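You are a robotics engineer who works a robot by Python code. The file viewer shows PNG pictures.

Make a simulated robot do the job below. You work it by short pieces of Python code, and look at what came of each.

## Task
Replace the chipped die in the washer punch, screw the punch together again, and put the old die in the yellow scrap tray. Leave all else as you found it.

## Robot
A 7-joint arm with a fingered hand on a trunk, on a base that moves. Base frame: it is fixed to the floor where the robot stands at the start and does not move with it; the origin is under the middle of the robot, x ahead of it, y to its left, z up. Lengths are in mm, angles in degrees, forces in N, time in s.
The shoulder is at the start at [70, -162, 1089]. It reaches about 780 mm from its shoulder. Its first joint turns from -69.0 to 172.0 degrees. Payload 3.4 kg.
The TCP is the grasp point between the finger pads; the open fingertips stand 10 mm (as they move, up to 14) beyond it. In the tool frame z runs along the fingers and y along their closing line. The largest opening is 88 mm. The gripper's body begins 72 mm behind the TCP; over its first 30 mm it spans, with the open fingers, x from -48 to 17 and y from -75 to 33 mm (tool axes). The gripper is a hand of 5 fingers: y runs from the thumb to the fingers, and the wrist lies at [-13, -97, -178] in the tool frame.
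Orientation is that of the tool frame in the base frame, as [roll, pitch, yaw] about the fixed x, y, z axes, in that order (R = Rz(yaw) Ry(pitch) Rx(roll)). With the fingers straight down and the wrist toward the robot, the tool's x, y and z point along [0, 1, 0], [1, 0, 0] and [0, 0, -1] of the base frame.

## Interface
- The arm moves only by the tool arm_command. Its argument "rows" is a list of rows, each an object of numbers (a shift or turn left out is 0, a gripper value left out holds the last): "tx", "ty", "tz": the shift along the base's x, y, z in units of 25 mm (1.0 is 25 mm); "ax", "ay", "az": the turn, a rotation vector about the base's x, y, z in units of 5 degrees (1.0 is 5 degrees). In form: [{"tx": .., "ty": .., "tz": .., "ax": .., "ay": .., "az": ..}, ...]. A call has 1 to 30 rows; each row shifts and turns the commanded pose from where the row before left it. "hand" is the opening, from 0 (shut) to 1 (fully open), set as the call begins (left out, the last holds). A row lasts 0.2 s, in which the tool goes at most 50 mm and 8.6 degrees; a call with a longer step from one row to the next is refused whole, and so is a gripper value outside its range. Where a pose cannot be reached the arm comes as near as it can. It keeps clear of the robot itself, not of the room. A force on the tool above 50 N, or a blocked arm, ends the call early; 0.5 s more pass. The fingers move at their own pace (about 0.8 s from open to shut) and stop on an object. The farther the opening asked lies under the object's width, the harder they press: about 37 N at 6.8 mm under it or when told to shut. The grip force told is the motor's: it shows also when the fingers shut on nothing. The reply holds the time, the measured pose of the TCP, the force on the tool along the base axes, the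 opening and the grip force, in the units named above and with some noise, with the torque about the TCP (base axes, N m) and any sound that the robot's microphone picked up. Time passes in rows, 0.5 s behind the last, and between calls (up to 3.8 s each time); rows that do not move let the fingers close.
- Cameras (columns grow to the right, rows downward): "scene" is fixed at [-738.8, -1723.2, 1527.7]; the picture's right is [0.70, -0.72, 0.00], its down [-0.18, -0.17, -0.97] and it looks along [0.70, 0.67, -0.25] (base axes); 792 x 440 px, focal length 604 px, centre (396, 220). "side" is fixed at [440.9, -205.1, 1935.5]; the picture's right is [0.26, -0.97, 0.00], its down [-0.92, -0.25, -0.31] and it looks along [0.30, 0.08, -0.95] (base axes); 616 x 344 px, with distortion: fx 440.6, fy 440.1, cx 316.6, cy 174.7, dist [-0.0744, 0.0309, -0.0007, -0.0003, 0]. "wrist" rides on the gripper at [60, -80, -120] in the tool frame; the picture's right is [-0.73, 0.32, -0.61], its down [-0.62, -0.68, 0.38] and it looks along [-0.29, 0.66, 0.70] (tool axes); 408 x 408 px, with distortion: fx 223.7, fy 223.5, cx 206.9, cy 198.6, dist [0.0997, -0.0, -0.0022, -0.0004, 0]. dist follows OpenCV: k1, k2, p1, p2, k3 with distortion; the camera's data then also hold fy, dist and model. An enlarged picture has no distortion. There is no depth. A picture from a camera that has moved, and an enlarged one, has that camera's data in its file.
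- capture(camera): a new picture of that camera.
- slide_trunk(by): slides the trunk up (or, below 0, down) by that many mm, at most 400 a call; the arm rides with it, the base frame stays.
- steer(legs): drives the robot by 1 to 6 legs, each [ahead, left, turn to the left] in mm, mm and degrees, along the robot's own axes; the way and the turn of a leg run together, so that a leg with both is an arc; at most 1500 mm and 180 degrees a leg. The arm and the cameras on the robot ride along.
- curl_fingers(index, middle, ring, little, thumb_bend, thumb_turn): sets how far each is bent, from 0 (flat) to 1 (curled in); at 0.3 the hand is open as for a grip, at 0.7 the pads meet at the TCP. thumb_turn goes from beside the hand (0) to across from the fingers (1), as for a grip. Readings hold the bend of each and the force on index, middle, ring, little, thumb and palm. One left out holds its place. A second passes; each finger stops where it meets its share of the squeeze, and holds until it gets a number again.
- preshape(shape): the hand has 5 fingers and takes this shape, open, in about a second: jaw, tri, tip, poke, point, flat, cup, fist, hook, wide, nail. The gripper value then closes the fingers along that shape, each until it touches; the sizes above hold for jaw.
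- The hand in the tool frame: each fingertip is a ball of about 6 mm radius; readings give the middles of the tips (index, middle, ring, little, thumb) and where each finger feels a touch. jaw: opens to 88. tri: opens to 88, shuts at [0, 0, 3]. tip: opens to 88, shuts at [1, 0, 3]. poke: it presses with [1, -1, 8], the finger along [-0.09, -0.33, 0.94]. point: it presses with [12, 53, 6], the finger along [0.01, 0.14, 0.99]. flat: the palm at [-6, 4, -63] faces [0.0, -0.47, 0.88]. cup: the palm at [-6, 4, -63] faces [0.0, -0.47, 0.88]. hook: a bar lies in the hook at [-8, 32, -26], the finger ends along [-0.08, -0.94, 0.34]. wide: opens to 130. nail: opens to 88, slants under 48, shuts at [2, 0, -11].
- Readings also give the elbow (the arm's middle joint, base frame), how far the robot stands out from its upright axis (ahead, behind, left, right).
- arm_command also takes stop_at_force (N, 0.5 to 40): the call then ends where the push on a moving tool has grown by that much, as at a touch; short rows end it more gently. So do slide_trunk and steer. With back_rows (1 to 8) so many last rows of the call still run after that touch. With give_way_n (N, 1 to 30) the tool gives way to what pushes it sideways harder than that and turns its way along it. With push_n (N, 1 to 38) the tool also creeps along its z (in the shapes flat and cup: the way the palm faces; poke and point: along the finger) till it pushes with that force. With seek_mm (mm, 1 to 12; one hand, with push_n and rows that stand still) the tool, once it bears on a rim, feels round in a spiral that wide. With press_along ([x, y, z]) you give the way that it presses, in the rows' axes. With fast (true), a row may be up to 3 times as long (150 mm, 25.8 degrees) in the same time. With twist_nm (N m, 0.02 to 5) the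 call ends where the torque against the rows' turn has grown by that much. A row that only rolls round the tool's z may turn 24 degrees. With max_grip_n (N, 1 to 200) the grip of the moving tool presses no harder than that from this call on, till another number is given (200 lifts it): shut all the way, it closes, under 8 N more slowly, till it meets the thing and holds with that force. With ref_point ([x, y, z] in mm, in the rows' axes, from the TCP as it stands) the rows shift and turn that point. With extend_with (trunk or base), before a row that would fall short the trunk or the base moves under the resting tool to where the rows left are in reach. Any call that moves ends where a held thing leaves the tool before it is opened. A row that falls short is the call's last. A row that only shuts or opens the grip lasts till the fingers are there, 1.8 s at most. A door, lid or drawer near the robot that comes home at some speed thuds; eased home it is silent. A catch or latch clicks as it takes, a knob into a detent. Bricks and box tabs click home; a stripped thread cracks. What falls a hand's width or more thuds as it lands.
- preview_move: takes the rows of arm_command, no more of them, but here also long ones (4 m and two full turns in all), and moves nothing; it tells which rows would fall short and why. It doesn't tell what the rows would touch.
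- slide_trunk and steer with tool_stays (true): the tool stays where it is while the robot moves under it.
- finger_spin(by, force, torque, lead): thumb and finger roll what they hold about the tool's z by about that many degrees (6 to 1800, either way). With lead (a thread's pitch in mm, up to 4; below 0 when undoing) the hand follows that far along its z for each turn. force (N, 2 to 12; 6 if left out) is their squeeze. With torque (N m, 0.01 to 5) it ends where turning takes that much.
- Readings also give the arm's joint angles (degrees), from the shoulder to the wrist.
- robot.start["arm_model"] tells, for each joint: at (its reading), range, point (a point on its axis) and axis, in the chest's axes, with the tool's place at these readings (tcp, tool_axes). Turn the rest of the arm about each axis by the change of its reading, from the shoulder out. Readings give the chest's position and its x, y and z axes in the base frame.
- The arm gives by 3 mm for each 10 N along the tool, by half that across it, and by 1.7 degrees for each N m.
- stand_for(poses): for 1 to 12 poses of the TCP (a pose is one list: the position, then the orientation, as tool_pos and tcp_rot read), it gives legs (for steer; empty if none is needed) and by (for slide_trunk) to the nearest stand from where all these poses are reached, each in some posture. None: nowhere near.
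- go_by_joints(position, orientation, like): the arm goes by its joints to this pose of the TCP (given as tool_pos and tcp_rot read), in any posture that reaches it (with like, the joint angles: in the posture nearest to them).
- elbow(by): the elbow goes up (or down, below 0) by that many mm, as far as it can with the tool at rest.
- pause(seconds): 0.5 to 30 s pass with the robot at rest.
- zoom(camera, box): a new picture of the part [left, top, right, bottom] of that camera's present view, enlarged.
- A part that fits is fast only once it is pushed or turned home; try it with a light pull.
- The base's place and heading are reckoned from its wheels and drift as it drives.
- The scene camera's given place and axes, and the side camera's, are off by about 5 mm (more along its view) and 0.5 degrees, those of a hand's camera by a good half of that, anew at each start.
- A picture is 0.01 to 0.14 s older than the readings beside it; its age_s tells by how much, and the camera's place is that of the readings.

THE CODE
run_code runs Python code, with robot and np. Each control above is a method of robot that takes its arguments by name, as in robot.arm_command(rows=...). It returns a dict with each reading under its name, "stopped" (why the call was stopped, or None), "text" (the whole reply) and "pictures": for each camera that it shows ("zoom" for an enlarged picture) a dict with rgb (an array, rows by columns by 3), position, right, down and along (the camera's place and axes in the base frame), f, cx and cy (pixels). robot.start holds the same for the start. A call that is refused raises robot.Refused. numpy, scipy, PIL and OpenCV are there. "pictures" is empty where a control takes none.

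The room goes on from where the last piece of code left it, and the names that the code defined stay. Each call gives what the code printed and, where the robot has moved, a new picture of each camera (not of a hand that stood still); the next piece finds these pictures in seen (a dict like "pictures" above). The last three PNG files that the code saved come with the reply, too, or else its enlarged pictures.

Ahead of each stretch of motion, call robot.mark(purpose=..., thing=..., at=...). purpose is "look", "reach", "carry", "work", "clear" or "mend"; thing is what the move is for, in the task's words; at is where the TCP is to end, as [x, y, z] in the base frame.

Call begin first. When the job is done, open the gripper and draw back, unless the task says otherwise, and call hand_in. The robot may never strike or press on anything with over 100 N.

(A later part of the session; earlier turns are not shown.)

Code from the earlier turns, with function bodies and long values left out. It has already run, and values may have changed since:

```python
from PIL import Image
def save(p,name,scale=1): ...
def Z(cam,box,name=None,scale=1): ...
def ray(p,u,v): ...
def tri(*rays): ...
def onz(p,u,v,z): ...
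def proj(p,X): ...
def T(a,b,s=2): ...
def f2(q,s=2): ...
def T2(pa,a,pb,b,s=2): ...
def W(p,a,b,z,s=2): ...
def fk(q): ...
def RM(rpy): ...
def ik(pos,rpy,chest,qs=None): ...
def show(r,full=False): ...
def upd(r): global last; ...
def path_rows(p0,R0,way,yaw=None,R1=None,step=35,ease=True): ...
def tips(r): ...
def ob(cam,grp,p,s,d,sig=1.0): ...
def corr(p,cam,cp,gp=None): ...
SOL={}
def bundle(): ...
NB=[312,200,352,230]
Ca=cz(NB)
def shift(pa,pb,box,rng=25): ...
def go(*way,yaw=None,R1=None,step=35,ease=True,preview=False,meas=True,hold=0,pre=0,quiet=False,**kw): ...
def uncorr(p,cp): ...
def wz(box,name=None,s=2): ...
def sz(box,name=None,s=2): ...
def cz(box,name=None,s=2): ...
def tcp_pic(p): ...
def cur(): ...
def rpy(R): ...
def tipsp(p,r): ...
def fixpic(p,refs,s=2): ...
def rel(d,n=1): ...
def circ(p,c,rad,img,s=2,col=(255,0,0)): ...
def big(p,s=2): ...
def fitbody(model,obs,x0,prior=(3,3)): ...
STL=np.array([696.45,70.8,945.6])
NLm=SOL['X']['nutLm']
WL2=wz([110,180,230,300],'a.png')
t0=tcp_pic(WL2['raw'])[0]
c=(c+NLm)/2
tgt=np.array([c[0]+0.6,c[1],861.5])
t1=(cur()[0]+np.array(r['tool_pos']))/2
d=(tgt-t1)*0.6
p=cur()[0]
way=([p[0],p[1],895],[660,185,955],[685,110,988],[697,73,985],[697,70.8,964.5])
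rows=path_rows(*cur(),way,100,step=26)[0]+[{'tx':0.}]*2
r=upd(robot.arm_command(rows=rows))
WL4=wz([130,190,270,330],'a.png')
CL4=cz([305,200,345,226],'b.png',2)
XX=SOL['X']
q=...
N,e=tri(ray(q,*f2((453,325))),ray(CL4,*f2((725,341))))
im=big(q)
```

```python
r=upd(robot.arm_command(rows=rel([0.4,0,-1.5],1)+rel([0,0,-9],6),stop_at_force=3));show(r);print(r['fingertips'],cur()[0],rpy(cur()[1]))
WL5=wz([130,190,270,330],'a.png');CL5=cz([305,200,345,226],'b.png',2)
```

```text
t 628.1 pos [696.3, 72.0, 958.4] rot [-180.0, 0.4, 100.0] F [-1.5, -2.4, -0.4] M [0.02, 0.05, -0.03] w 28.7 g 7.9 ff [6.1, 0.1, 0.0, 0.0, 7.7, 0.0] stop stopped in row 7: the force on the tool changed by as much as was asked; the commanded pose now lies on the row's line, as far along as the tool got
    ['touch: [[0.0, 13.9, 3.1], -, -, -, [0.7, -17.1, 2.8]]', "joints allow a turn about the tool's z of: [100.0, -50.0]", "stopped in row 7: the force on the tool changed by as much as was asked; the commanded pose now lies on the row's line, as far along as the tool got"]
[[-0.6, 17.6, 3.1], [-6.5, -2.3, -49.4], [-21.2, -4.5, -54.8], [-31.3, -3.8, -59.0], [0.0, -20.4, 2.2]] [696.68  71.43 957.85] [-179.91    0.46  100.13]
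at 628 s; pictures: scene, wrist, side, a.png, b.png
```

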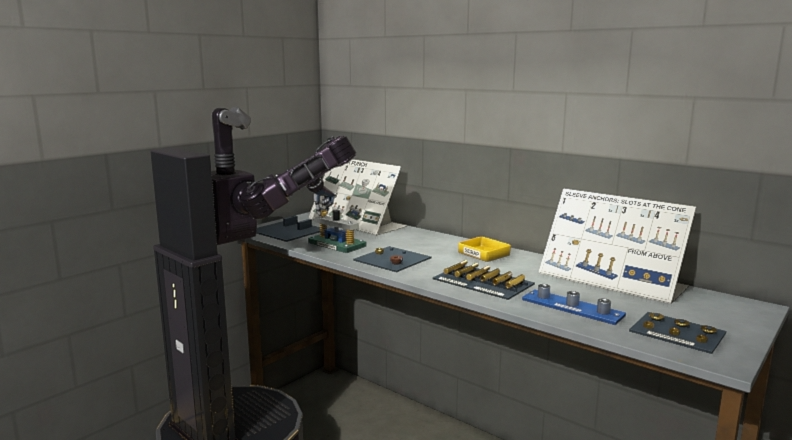

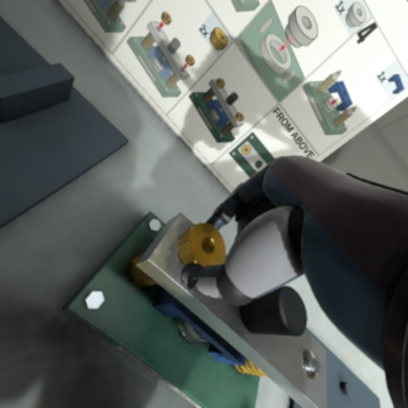

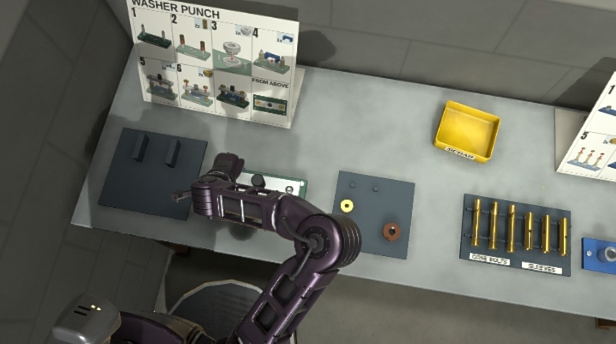

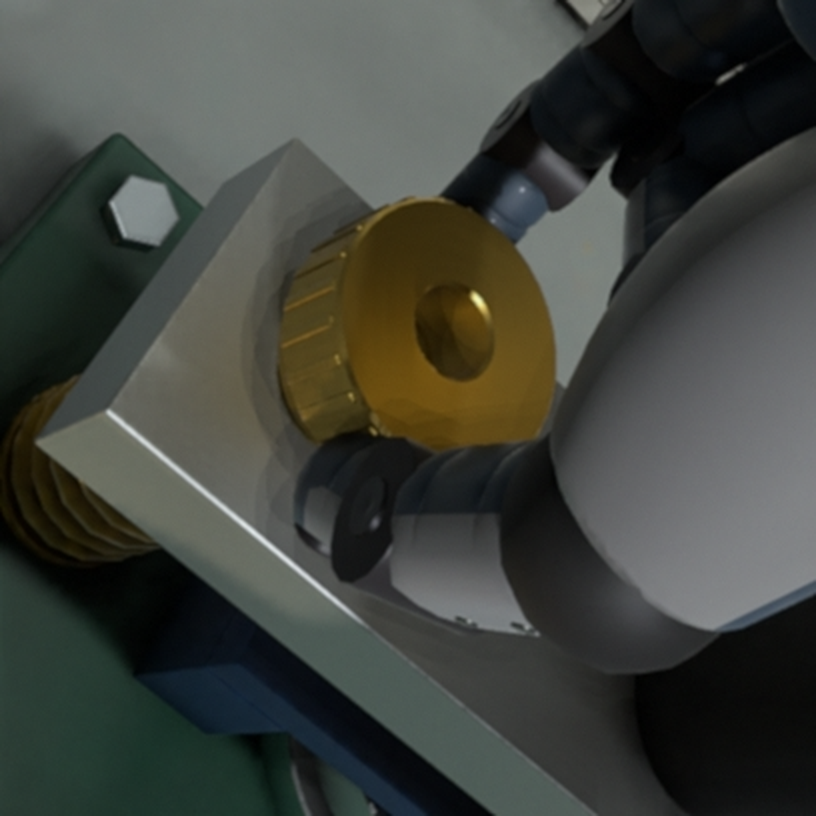

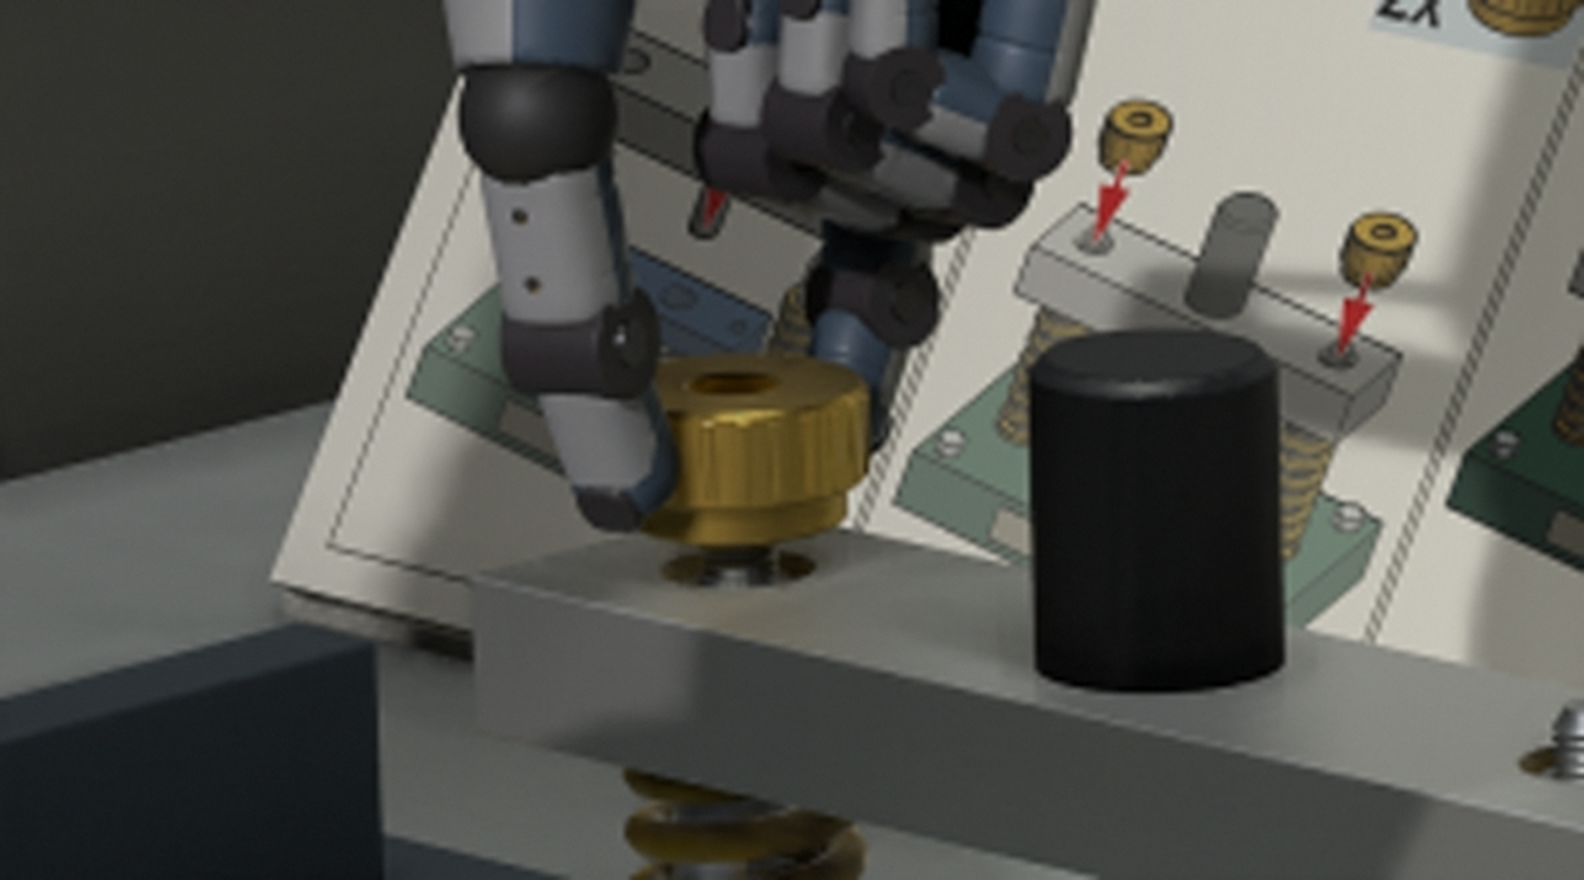

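```python
robot.mark(purpose='work',thing='left nut, screwed down',at=[697,71,953])
r=upd(robot.finger_spin(by=1800,force=7,torque=0.3,lead=1.5));show(r);print(r['fingertips'],cur()[0])
WL6=wz([130,190,270,330],'a.png');CL6=cz([305,200,345,226],'b.png',2)
```

```text
t 687.4 pos [697.4, 71.1, 955.2] rot [-180.0, 0.3, 100.1] F [0.0, -0.6, 0.0] M [0.02, 0.03, 0.0] w 35.7 g 0.0 ff [0.0, 0.0, 0.0, 0.1, 0.0, 0.1] stop None
    ['fingers rolled: 1078.0', 'strokes: 30']
[[0.2, 23.6, 3.3], [-7.0, -2.5, -42.3], [-21.4, -5.5, -49.3], [-30.9, -5.6, -54.9], [-0.1, -24.6, 2.7]] [697.31  71.17 954.24]
at 687 s; pictures: scene, wrist, side, a.png, b.png
```

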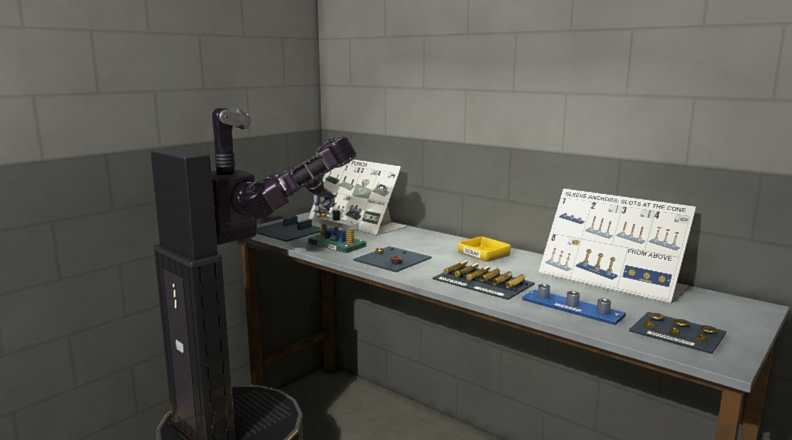

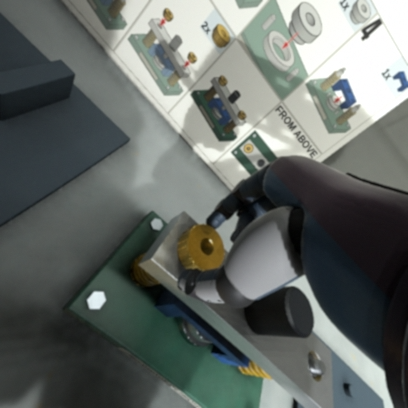

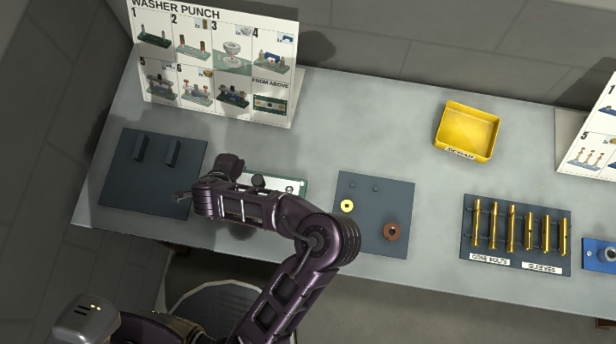

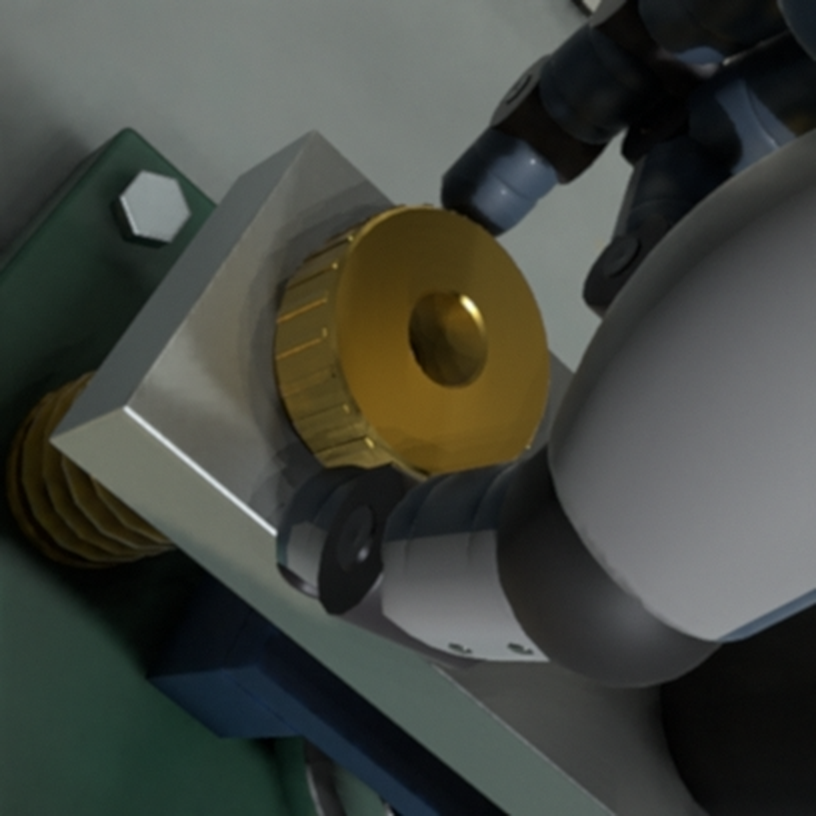

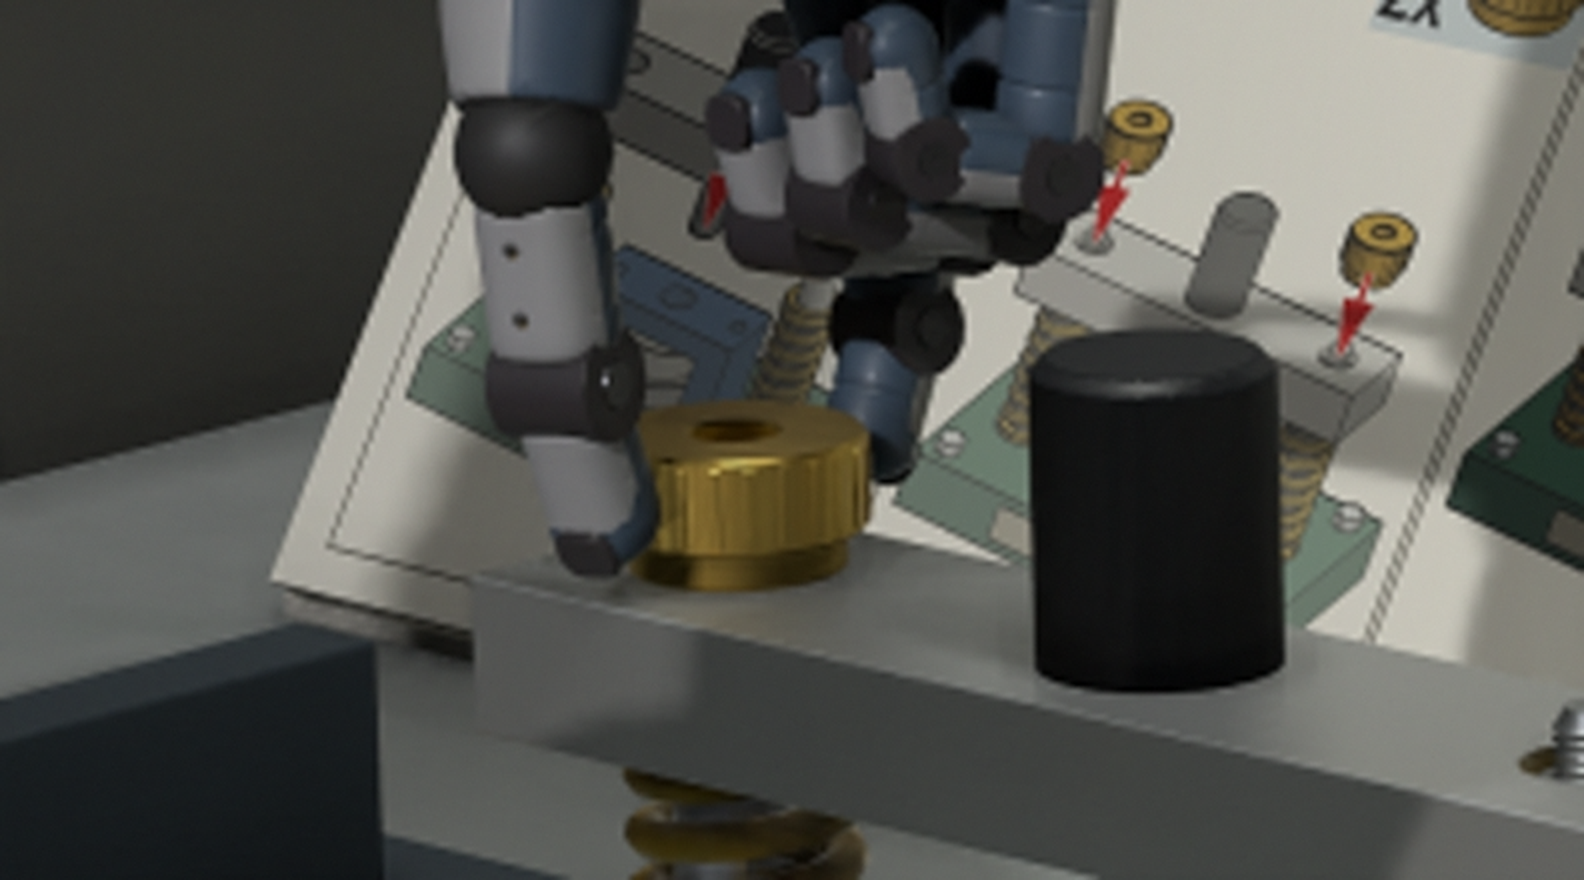

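```python
print((proj(CL6,XX['nutL'])+.5)*2-.5)
r=upd(robot.finger_spin(by=540,force=8,torque=0.3,lead=1.0));show(r);print(r['fingertips'],cur()[0])
WL7=wz([130,190,270,330],'a.png');CL7=cz([305,200,345,226],'b.png',2)
print(shift(CL6,CL7,(335,195,410,235)))
```

```text
[733.65 428.7 ]
t 755.6 pos [708.5, 67.0, 952.0] rot [-179.7, -1.3, -5.7] F [-0.8, -0.1, -0.2] M [-0.01, -0.01, 0.0] w 60.0 g 0.1 ff [0.1, 0.0, 0.0, 0.1, 0.0, 0.1] stop None
    ['mean force: [1.96, 0.26, 0.24]', 'fingers rolled: 434.0', 'strokes: 10']
[[-0.5, 34.6, 3.1], [-7.4, -3.2, -40.6], [-21.1, -6.1, -45.8], [-29.8, -6.5, -51.6], [0.5, -34.7, 2.5]] [709.62  64.89 951.72]
[6.49, 0.86, 0.63]
at 756 s; pictures: scene, wrist, side, a.png, b.png
```

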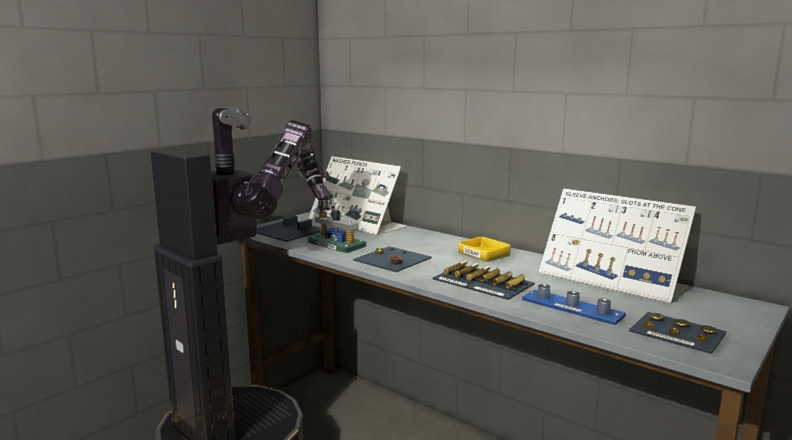

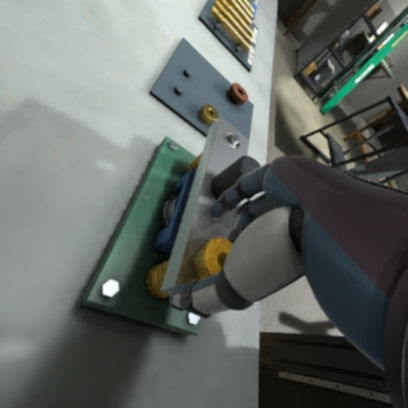

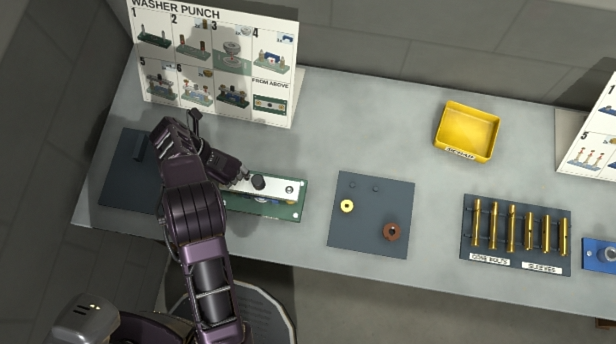

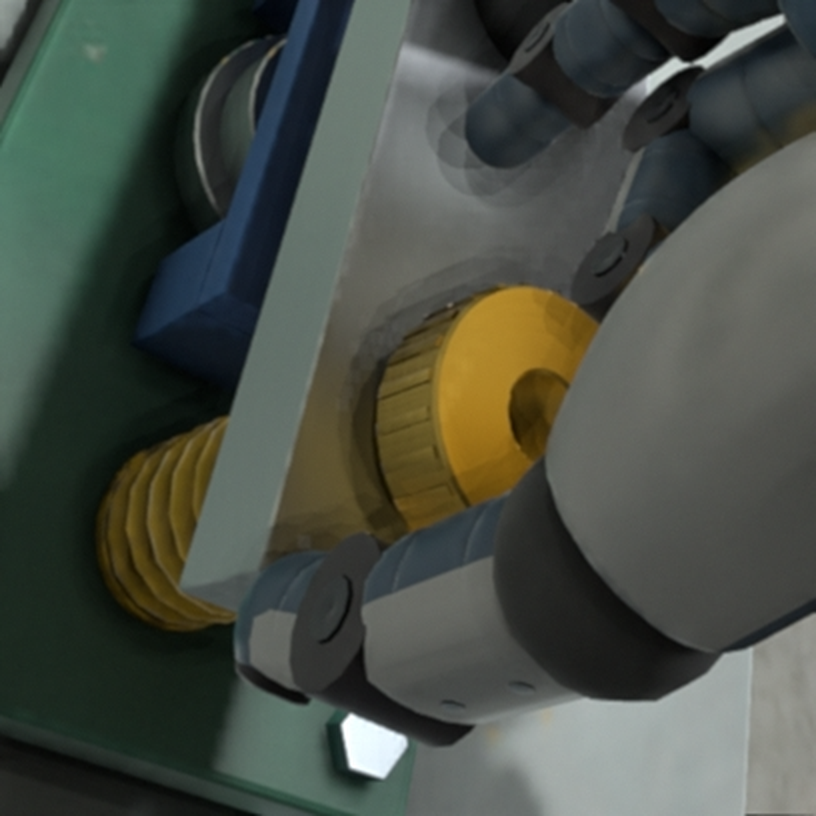

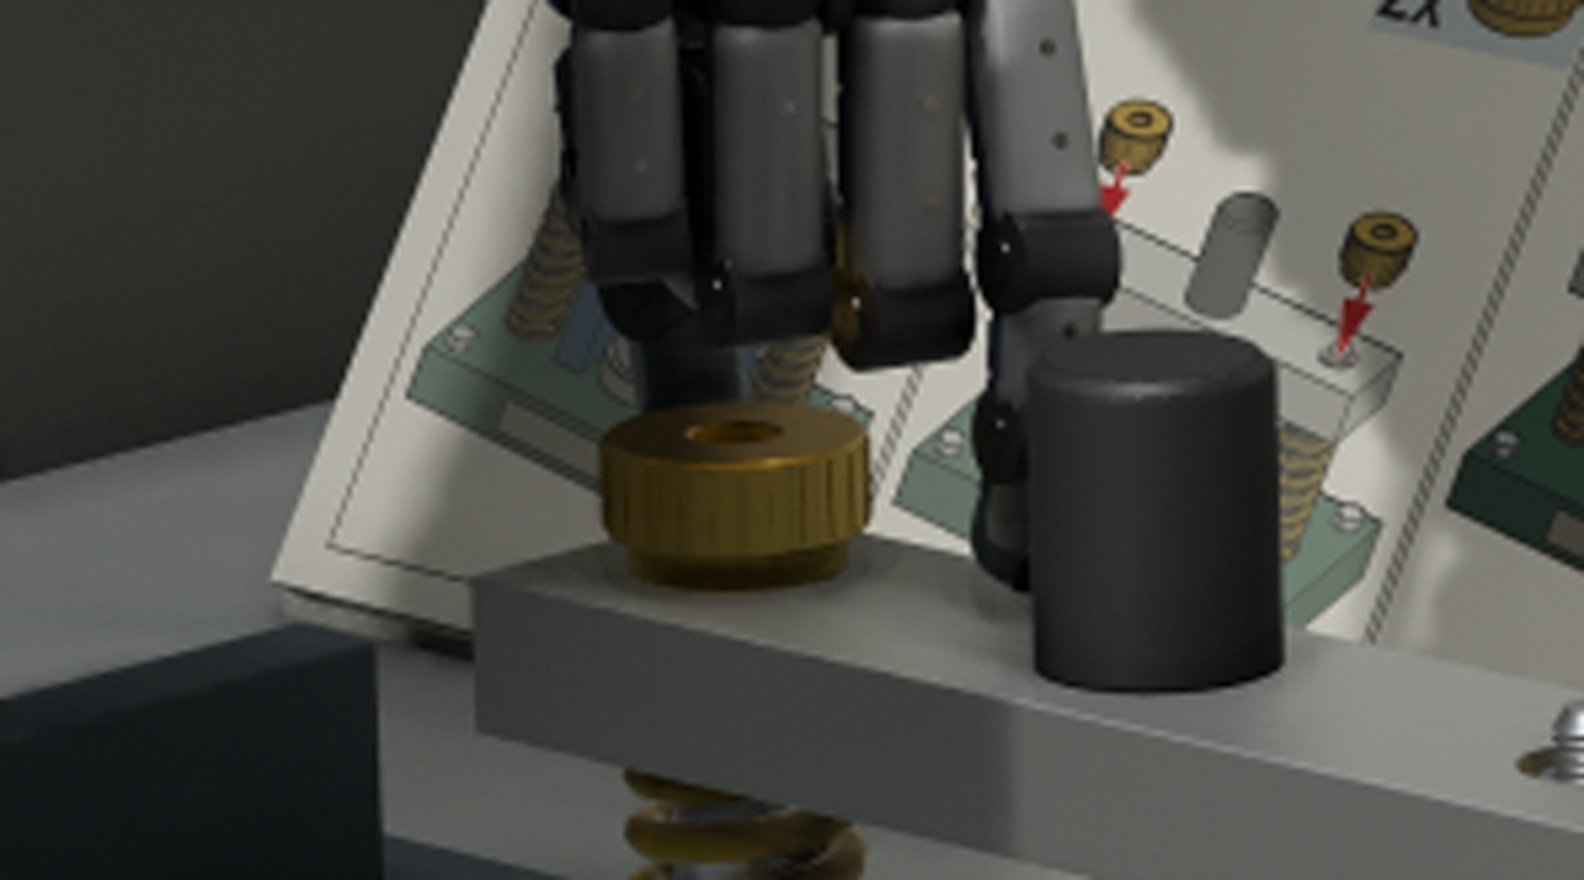

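```python
print(r['text'])
Cn=cz(NB)
a=np.hstack([Ca['rgb'][150:340,130:380],Cn['rgb'][150:340,130:380]])
Image.fromarray(a.astype('uint8')).resize((1500,570),Image.LANCZOS).save('a.png')
print(shift(Ca,Cn,(240,168,300,205),10),shift(Ca,Cn,(225,228,320,265),10),shift(Ca,Cn,(140,290,260,350),10))
Cw=cz([300,185,380,256],'b.png',1.5)
```

```text
time_s: 755.6
tool_pos: [708.5, 67.0, 952.0]
tcp_rot: [-179.7, -1.3, -5.7]
wrist_force: [-0.8, -0.1, -0.2]
mean force: [1.96, 0.26, 0.24]
moment: [-0.01, -0.01, 0.0]
gripper_width: 60.0
gripper_force: 0.1
shape: tip
bend: [0.44, 0.93, 0.95, 0.96, 0.41, 1.0]
finger forces: [0.1, 0.0, 0.0, 0.1, 0.0, 0.1]
fingertips: [[-0.5, 34.6, 3.1], [-7.4, -3.2, -40.6], [-21.1, -6.1, -45.8], [-29.8, -6.5, -51.6], [0.5, -34.7, 2.5]]
joint angles: [133.6, -14.4, -146.6, 85.1, -42.5, 80.7, -27.9]
elbow: [541.3, 12.7, 1277.5]
trunk travel left (down, up): [-577.0, 363.0]
robot x, y, heading: [243.4, 85.7, -0.0]
stands out: [552.0, 261.0, 261.0, 261.0]
chest position: [243.9, 84.0, 1090.4]
chest axes: [[1.0, -0.001, -0.0008], [0.001, 1.0, 0.0005], [0.0008, -0.0005, 1.0]]
fingers rolled: 434.0
strokes: 10
[7.87, -0.0, 0.56] [1.7, 0.19, 0.56] [8.18, 5.95, 0.54]
at 756 s; pictures: a.png, b.png
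```

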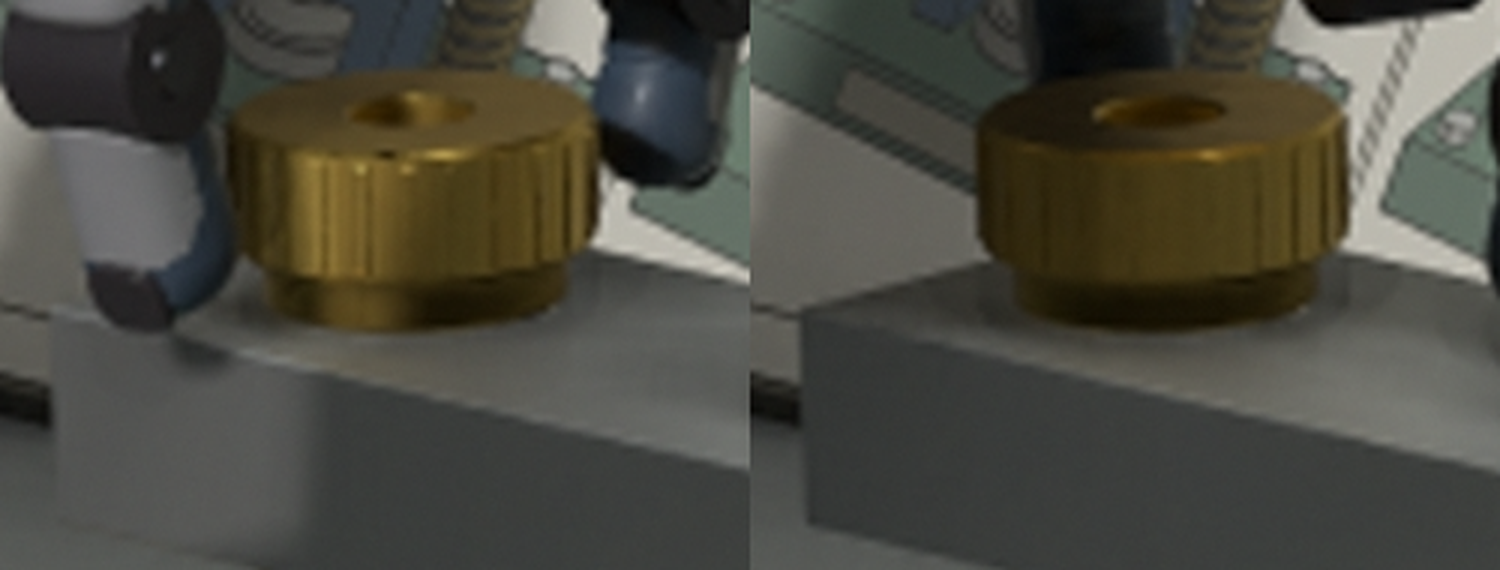

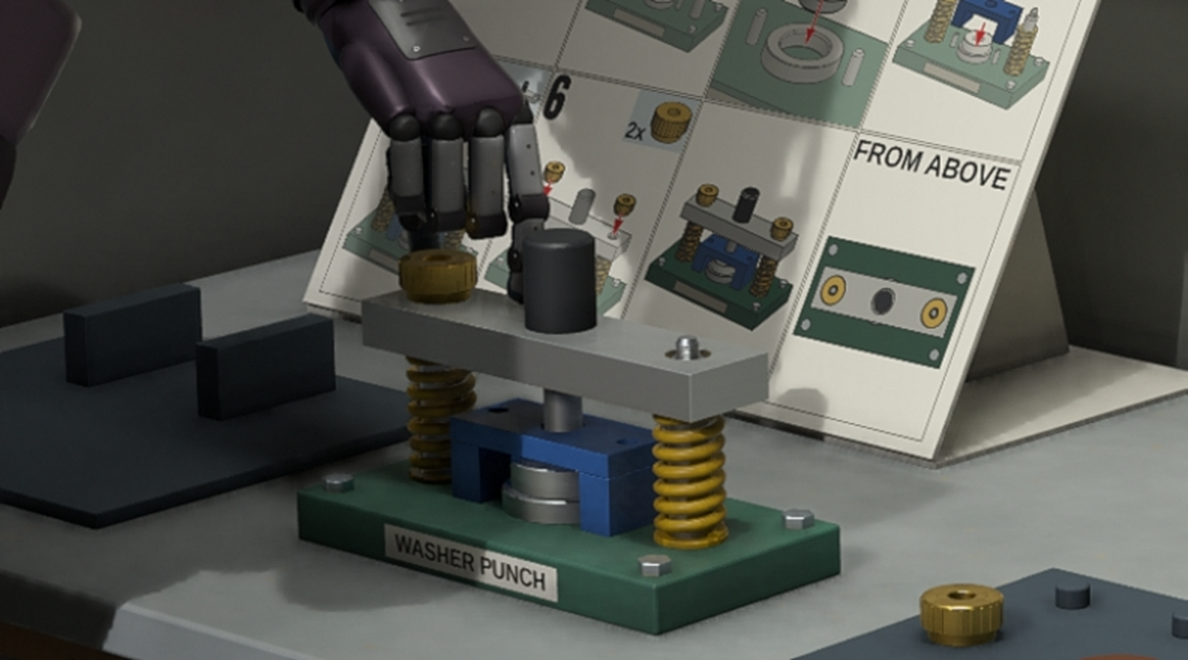

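```python
robot.mark(purpose='work',thing='left nut, final tightening',at=[697,71,953])
p0,R0=cur()
tg=np.array([697.0,70.8,953.6])
rows1,_,R1=path_rows(p0,R0,[tg],yaw=5,step=8,ease=False)
rows2,_,_=path_rows(tg,R1,[tg],yaw=100)
rows=rows1+rows2;print(len(rows))
t=robot.preview_move(rows=rows)['text'];print(t)
```

```text
22
every row is in reach
fingertips at the last pose, as now bent (base frame): [[731.0, 78.0, 951.0], [695.0, 65.0, 994.0], [694.0, 50.0, 1000.0], [695.0, 41.0, 1005.0], [662.0, 66.0, 951.0]]
at 756 s; pictures: scene, wrist, side
```

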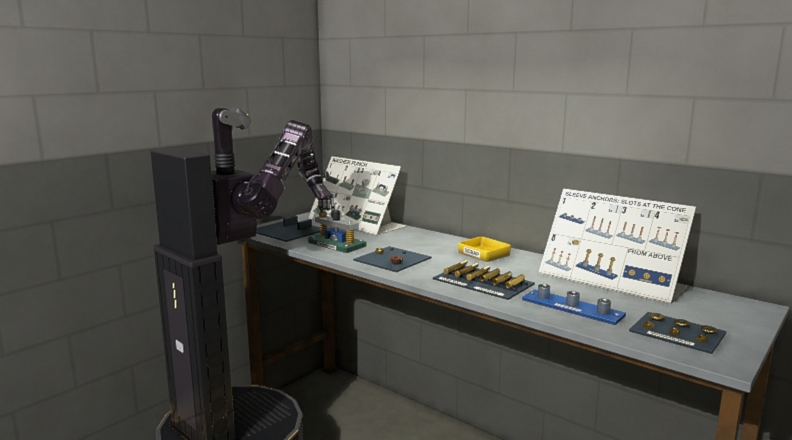

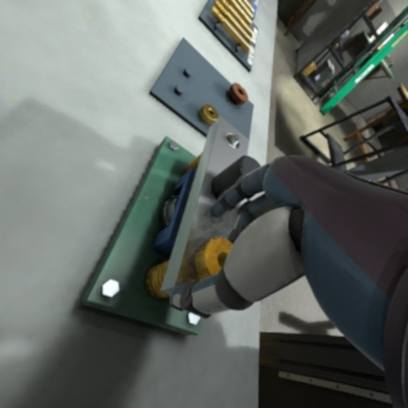

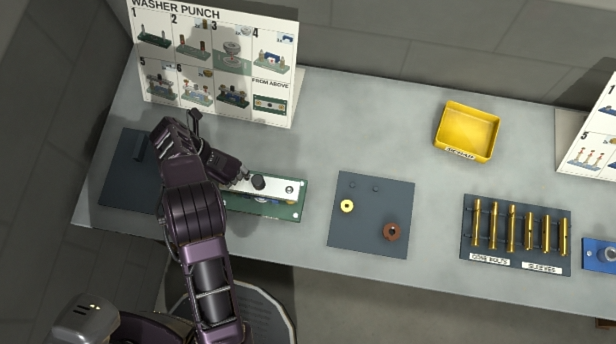

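```python
r=upd(robot.arm_command(rows=rows,hand=0.56,stop_at_force=8));show(r);print(cur()[0],rpy(cur()[1]),r['joint angles'])
WL8=wz([130,190,270,330],'a.png')
```

```text
t 761.3 pos [696.7, 71.9, 954.4] rot [179.8, 0.0, 100.0] F [-0.4, 1.6, -0.9] M [0.05, 0.01, -0.02] w 48.9 g 0.1 ff [0.1, 0.0, 0.0, 0.0, 0.0, 0.0] stop None
    ["joints allow a turn about the tool's z of: [100.0, -40.0]"]
[697.27  72.4  953.09] [179.95   0.01  99.94] [130.0, 22.6, -126.5, 125.0, -111.6, 54.2, -80.1]
at 761 s; pictures: scene, wrist, side, a.png
```

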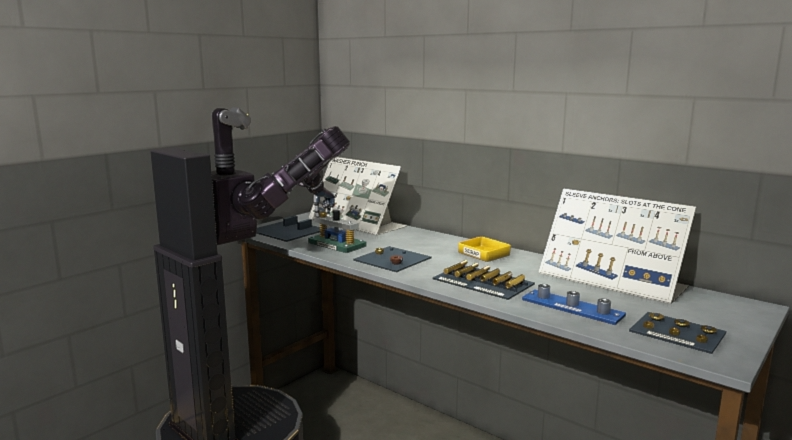

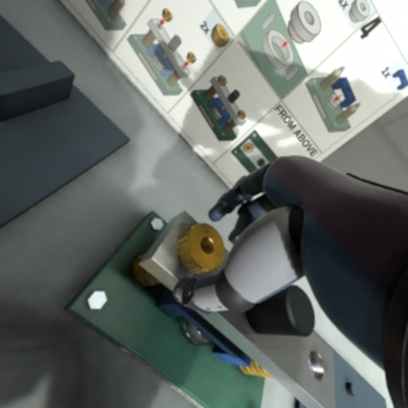

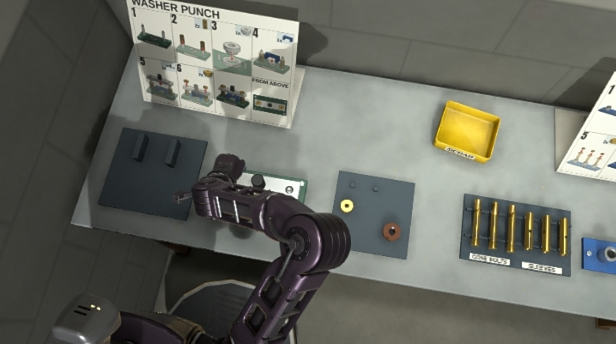

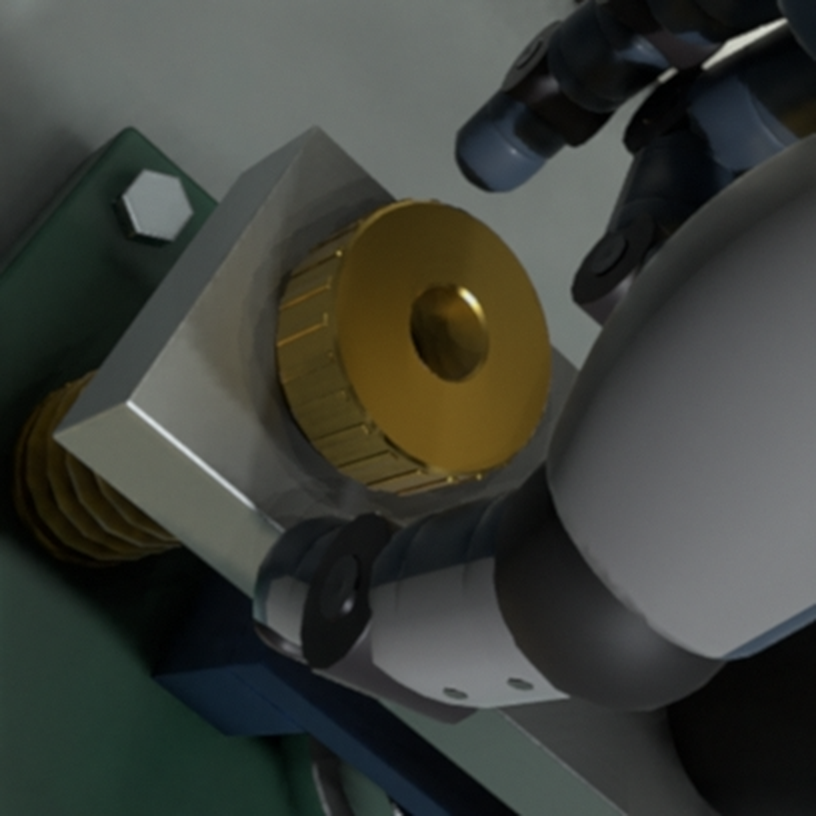

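```python
r=upd(robot.arm_command(rows=rel([-0.2,-0.8,0])+[{'tx':0.}]*7,hand=0.0,max_grip_n=20));show(r);print(r['fingertips'],cur()[0])
WL9=wz([130,190,270,330])
r=upd(robot.arm_command(rows=[{'az':-0.5}]*8+[{'tx':0.}]*2,twist_nm=0.3));show(r);print(r['fingertips'],cur()[0],rpy(cur()[1]))
WL10=wz([130,190,270,330])
Image.fromarray(np.hstack([big(WL9),big(WL10)])).save('a.png')
```

```text
t 764.1 pos [696.0, 72.2, 953.9] rot [179.9, 0.0, 100.0] F [-0.9, 1.1, 1.0] M [-0.02, 0.0, 0.01] w 22.4 g 19.9 ff [19.0, 0.0, 0.0, 0.0, 19.6, 0.0] stop None
    ['mean force: [-0.32, -0.14, 0.2]', 'touch: [[0.1, 14.2, 2.7], -, -, -, [-0.2, -16.7, 1.6]]', "joints allow a turn about the tool's z of: [100.0, -40.0]"]
[[0.6, 16.3, 2.6], [-7.3, -2.0, -49.3], [-21.6, -5.4, -55.3], [-30.2, -5.5, -58.5], [0.3, -19.8, 2.8]] [696.96  70.63 951.76]
t 767.8 pos [695.3, 64.6, 952.7] rot [179.8, -0.2, 80.7] F [-2.4, -7.5, 1.4] M [0.01, 0.02, 0.26] w 21.2 g 20.2 ff [16.4, 0.0, 0.1, 0.0, 20.1, 0.0] stop stopped in row 10: the torque grew by the amount asked; the commanded pose is now the measured one
    ['mean force: [0.38, 0.5, -0.17]', 'touch: [[1.1, 13.3, 3.0], -, -, -, [4.7, -16.9, 2.5]]', "joints allow a turn about the tool's z of: [80.0, -60.0]", 'stopped in row 10: the torque grew by the amount asked; the commanded pose is now the measured one']
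[[-0.4, 16.2, 2.9], [-7.3, -2.0, -49.3], [-21.2, -4.0, -55.4], [-30.8, -4.5, -59.2], [2.5, -20.0, 3.3]] [696.29  65.48 952.6 ] [179.76  -0.04  80.8 ]
at 768 s; pictures: scene, wrist, side, a.png
```

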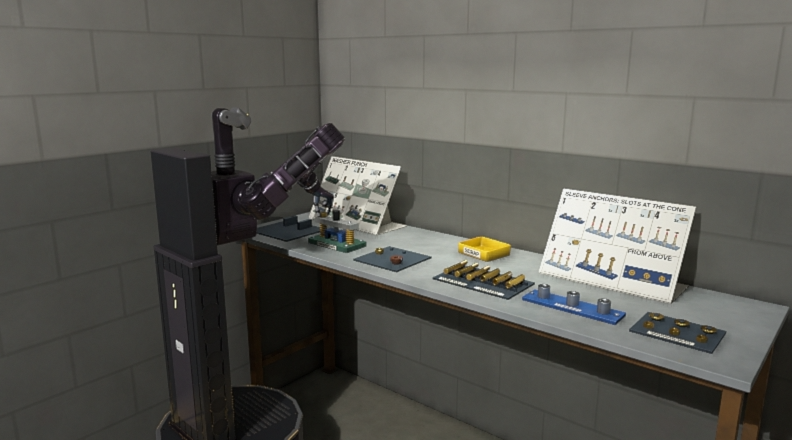

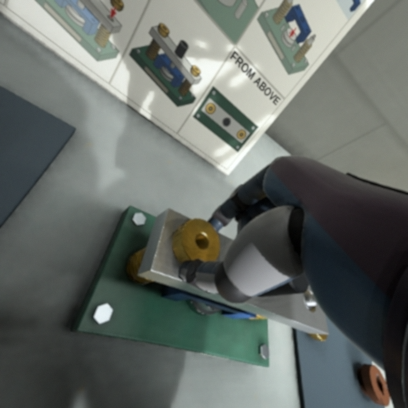

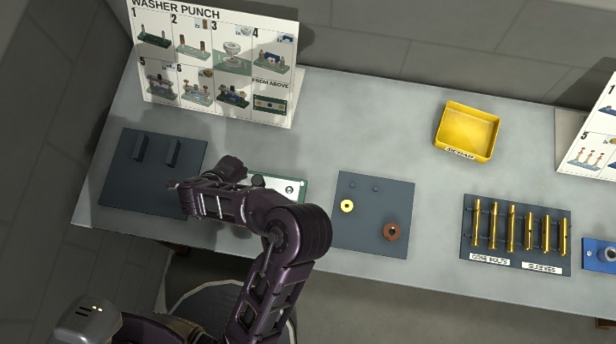

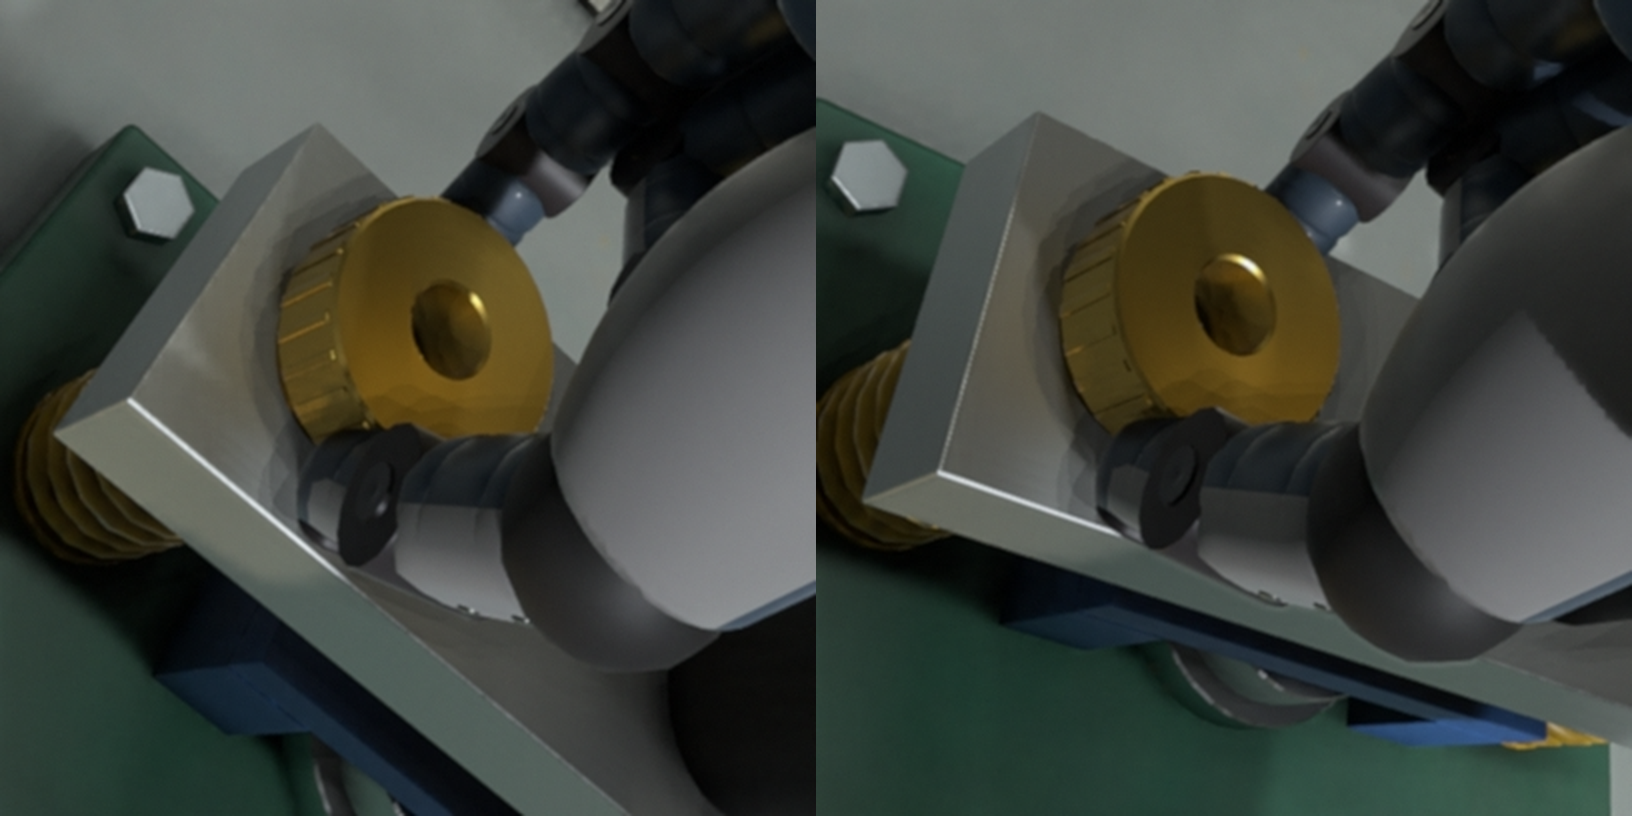

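```python
p=cur()[0]
robot.mark(purpose='clear',thing='left nut',at=[697,69,1000])
r=go([p[0]+0.5,69.5,960],[p[0]+0.5,69.5,1000],pre=3,hand=0.58,step=20,yaw=84)
NRm=SOL['X']['nutRm'];print(NRm)
robot.mark(purpose='reach',thing='right nut on the right mat',at=[725,-213,861])
r=go([700,30,1012],[708,-60,1012],[720,-170,975],[725,-211,930],[725,-212.7,897],yaw=90,step=38,max_grip_n=8,hand=0.54);print(cur()[0],rpy(cur()[1]))
WR2=wz([110,180,250,320],'a.png');CR2=cz([300,200,375,256],'b.png',1.5);SR2=sz([210,160,315,225],'c.png')
```

```text
t 771.3 pos [697.8, 75.7, 1001.3] rot [179.9, -0.3, 83.6] F [0.5, -0.2, -0.6] M [0.0, -0.02, 0.01] w 52.4 g 0.1 ff [0.0, 0.0, 0.0, 0.0, 0.1, 0.0] stop None
    ["joints allow a turn about the tool's z of: [80.0, -70.0]"]
[ 724.45 -212.7   864.51]
t 774.2 pos [723.1, -210.8, 897.8] rot [179.8, 0.2, 90.2] F [-0.8, 0.2, 0.2] M [-0.03, -0.02, 0.02] w 48.6 g 0.1 ff [0.0, 0.1, 0.0, 0.0, 0.0, 0.1] stop None
    ["joints allow a turn about the tool's z of: [80.0, -20.0]"]
[ 724.22 -211.47  897.47] [179.89   0.3   90.18]
at 774 s; pictures: scene, wrist, side, a.png, b.png, c.png
```

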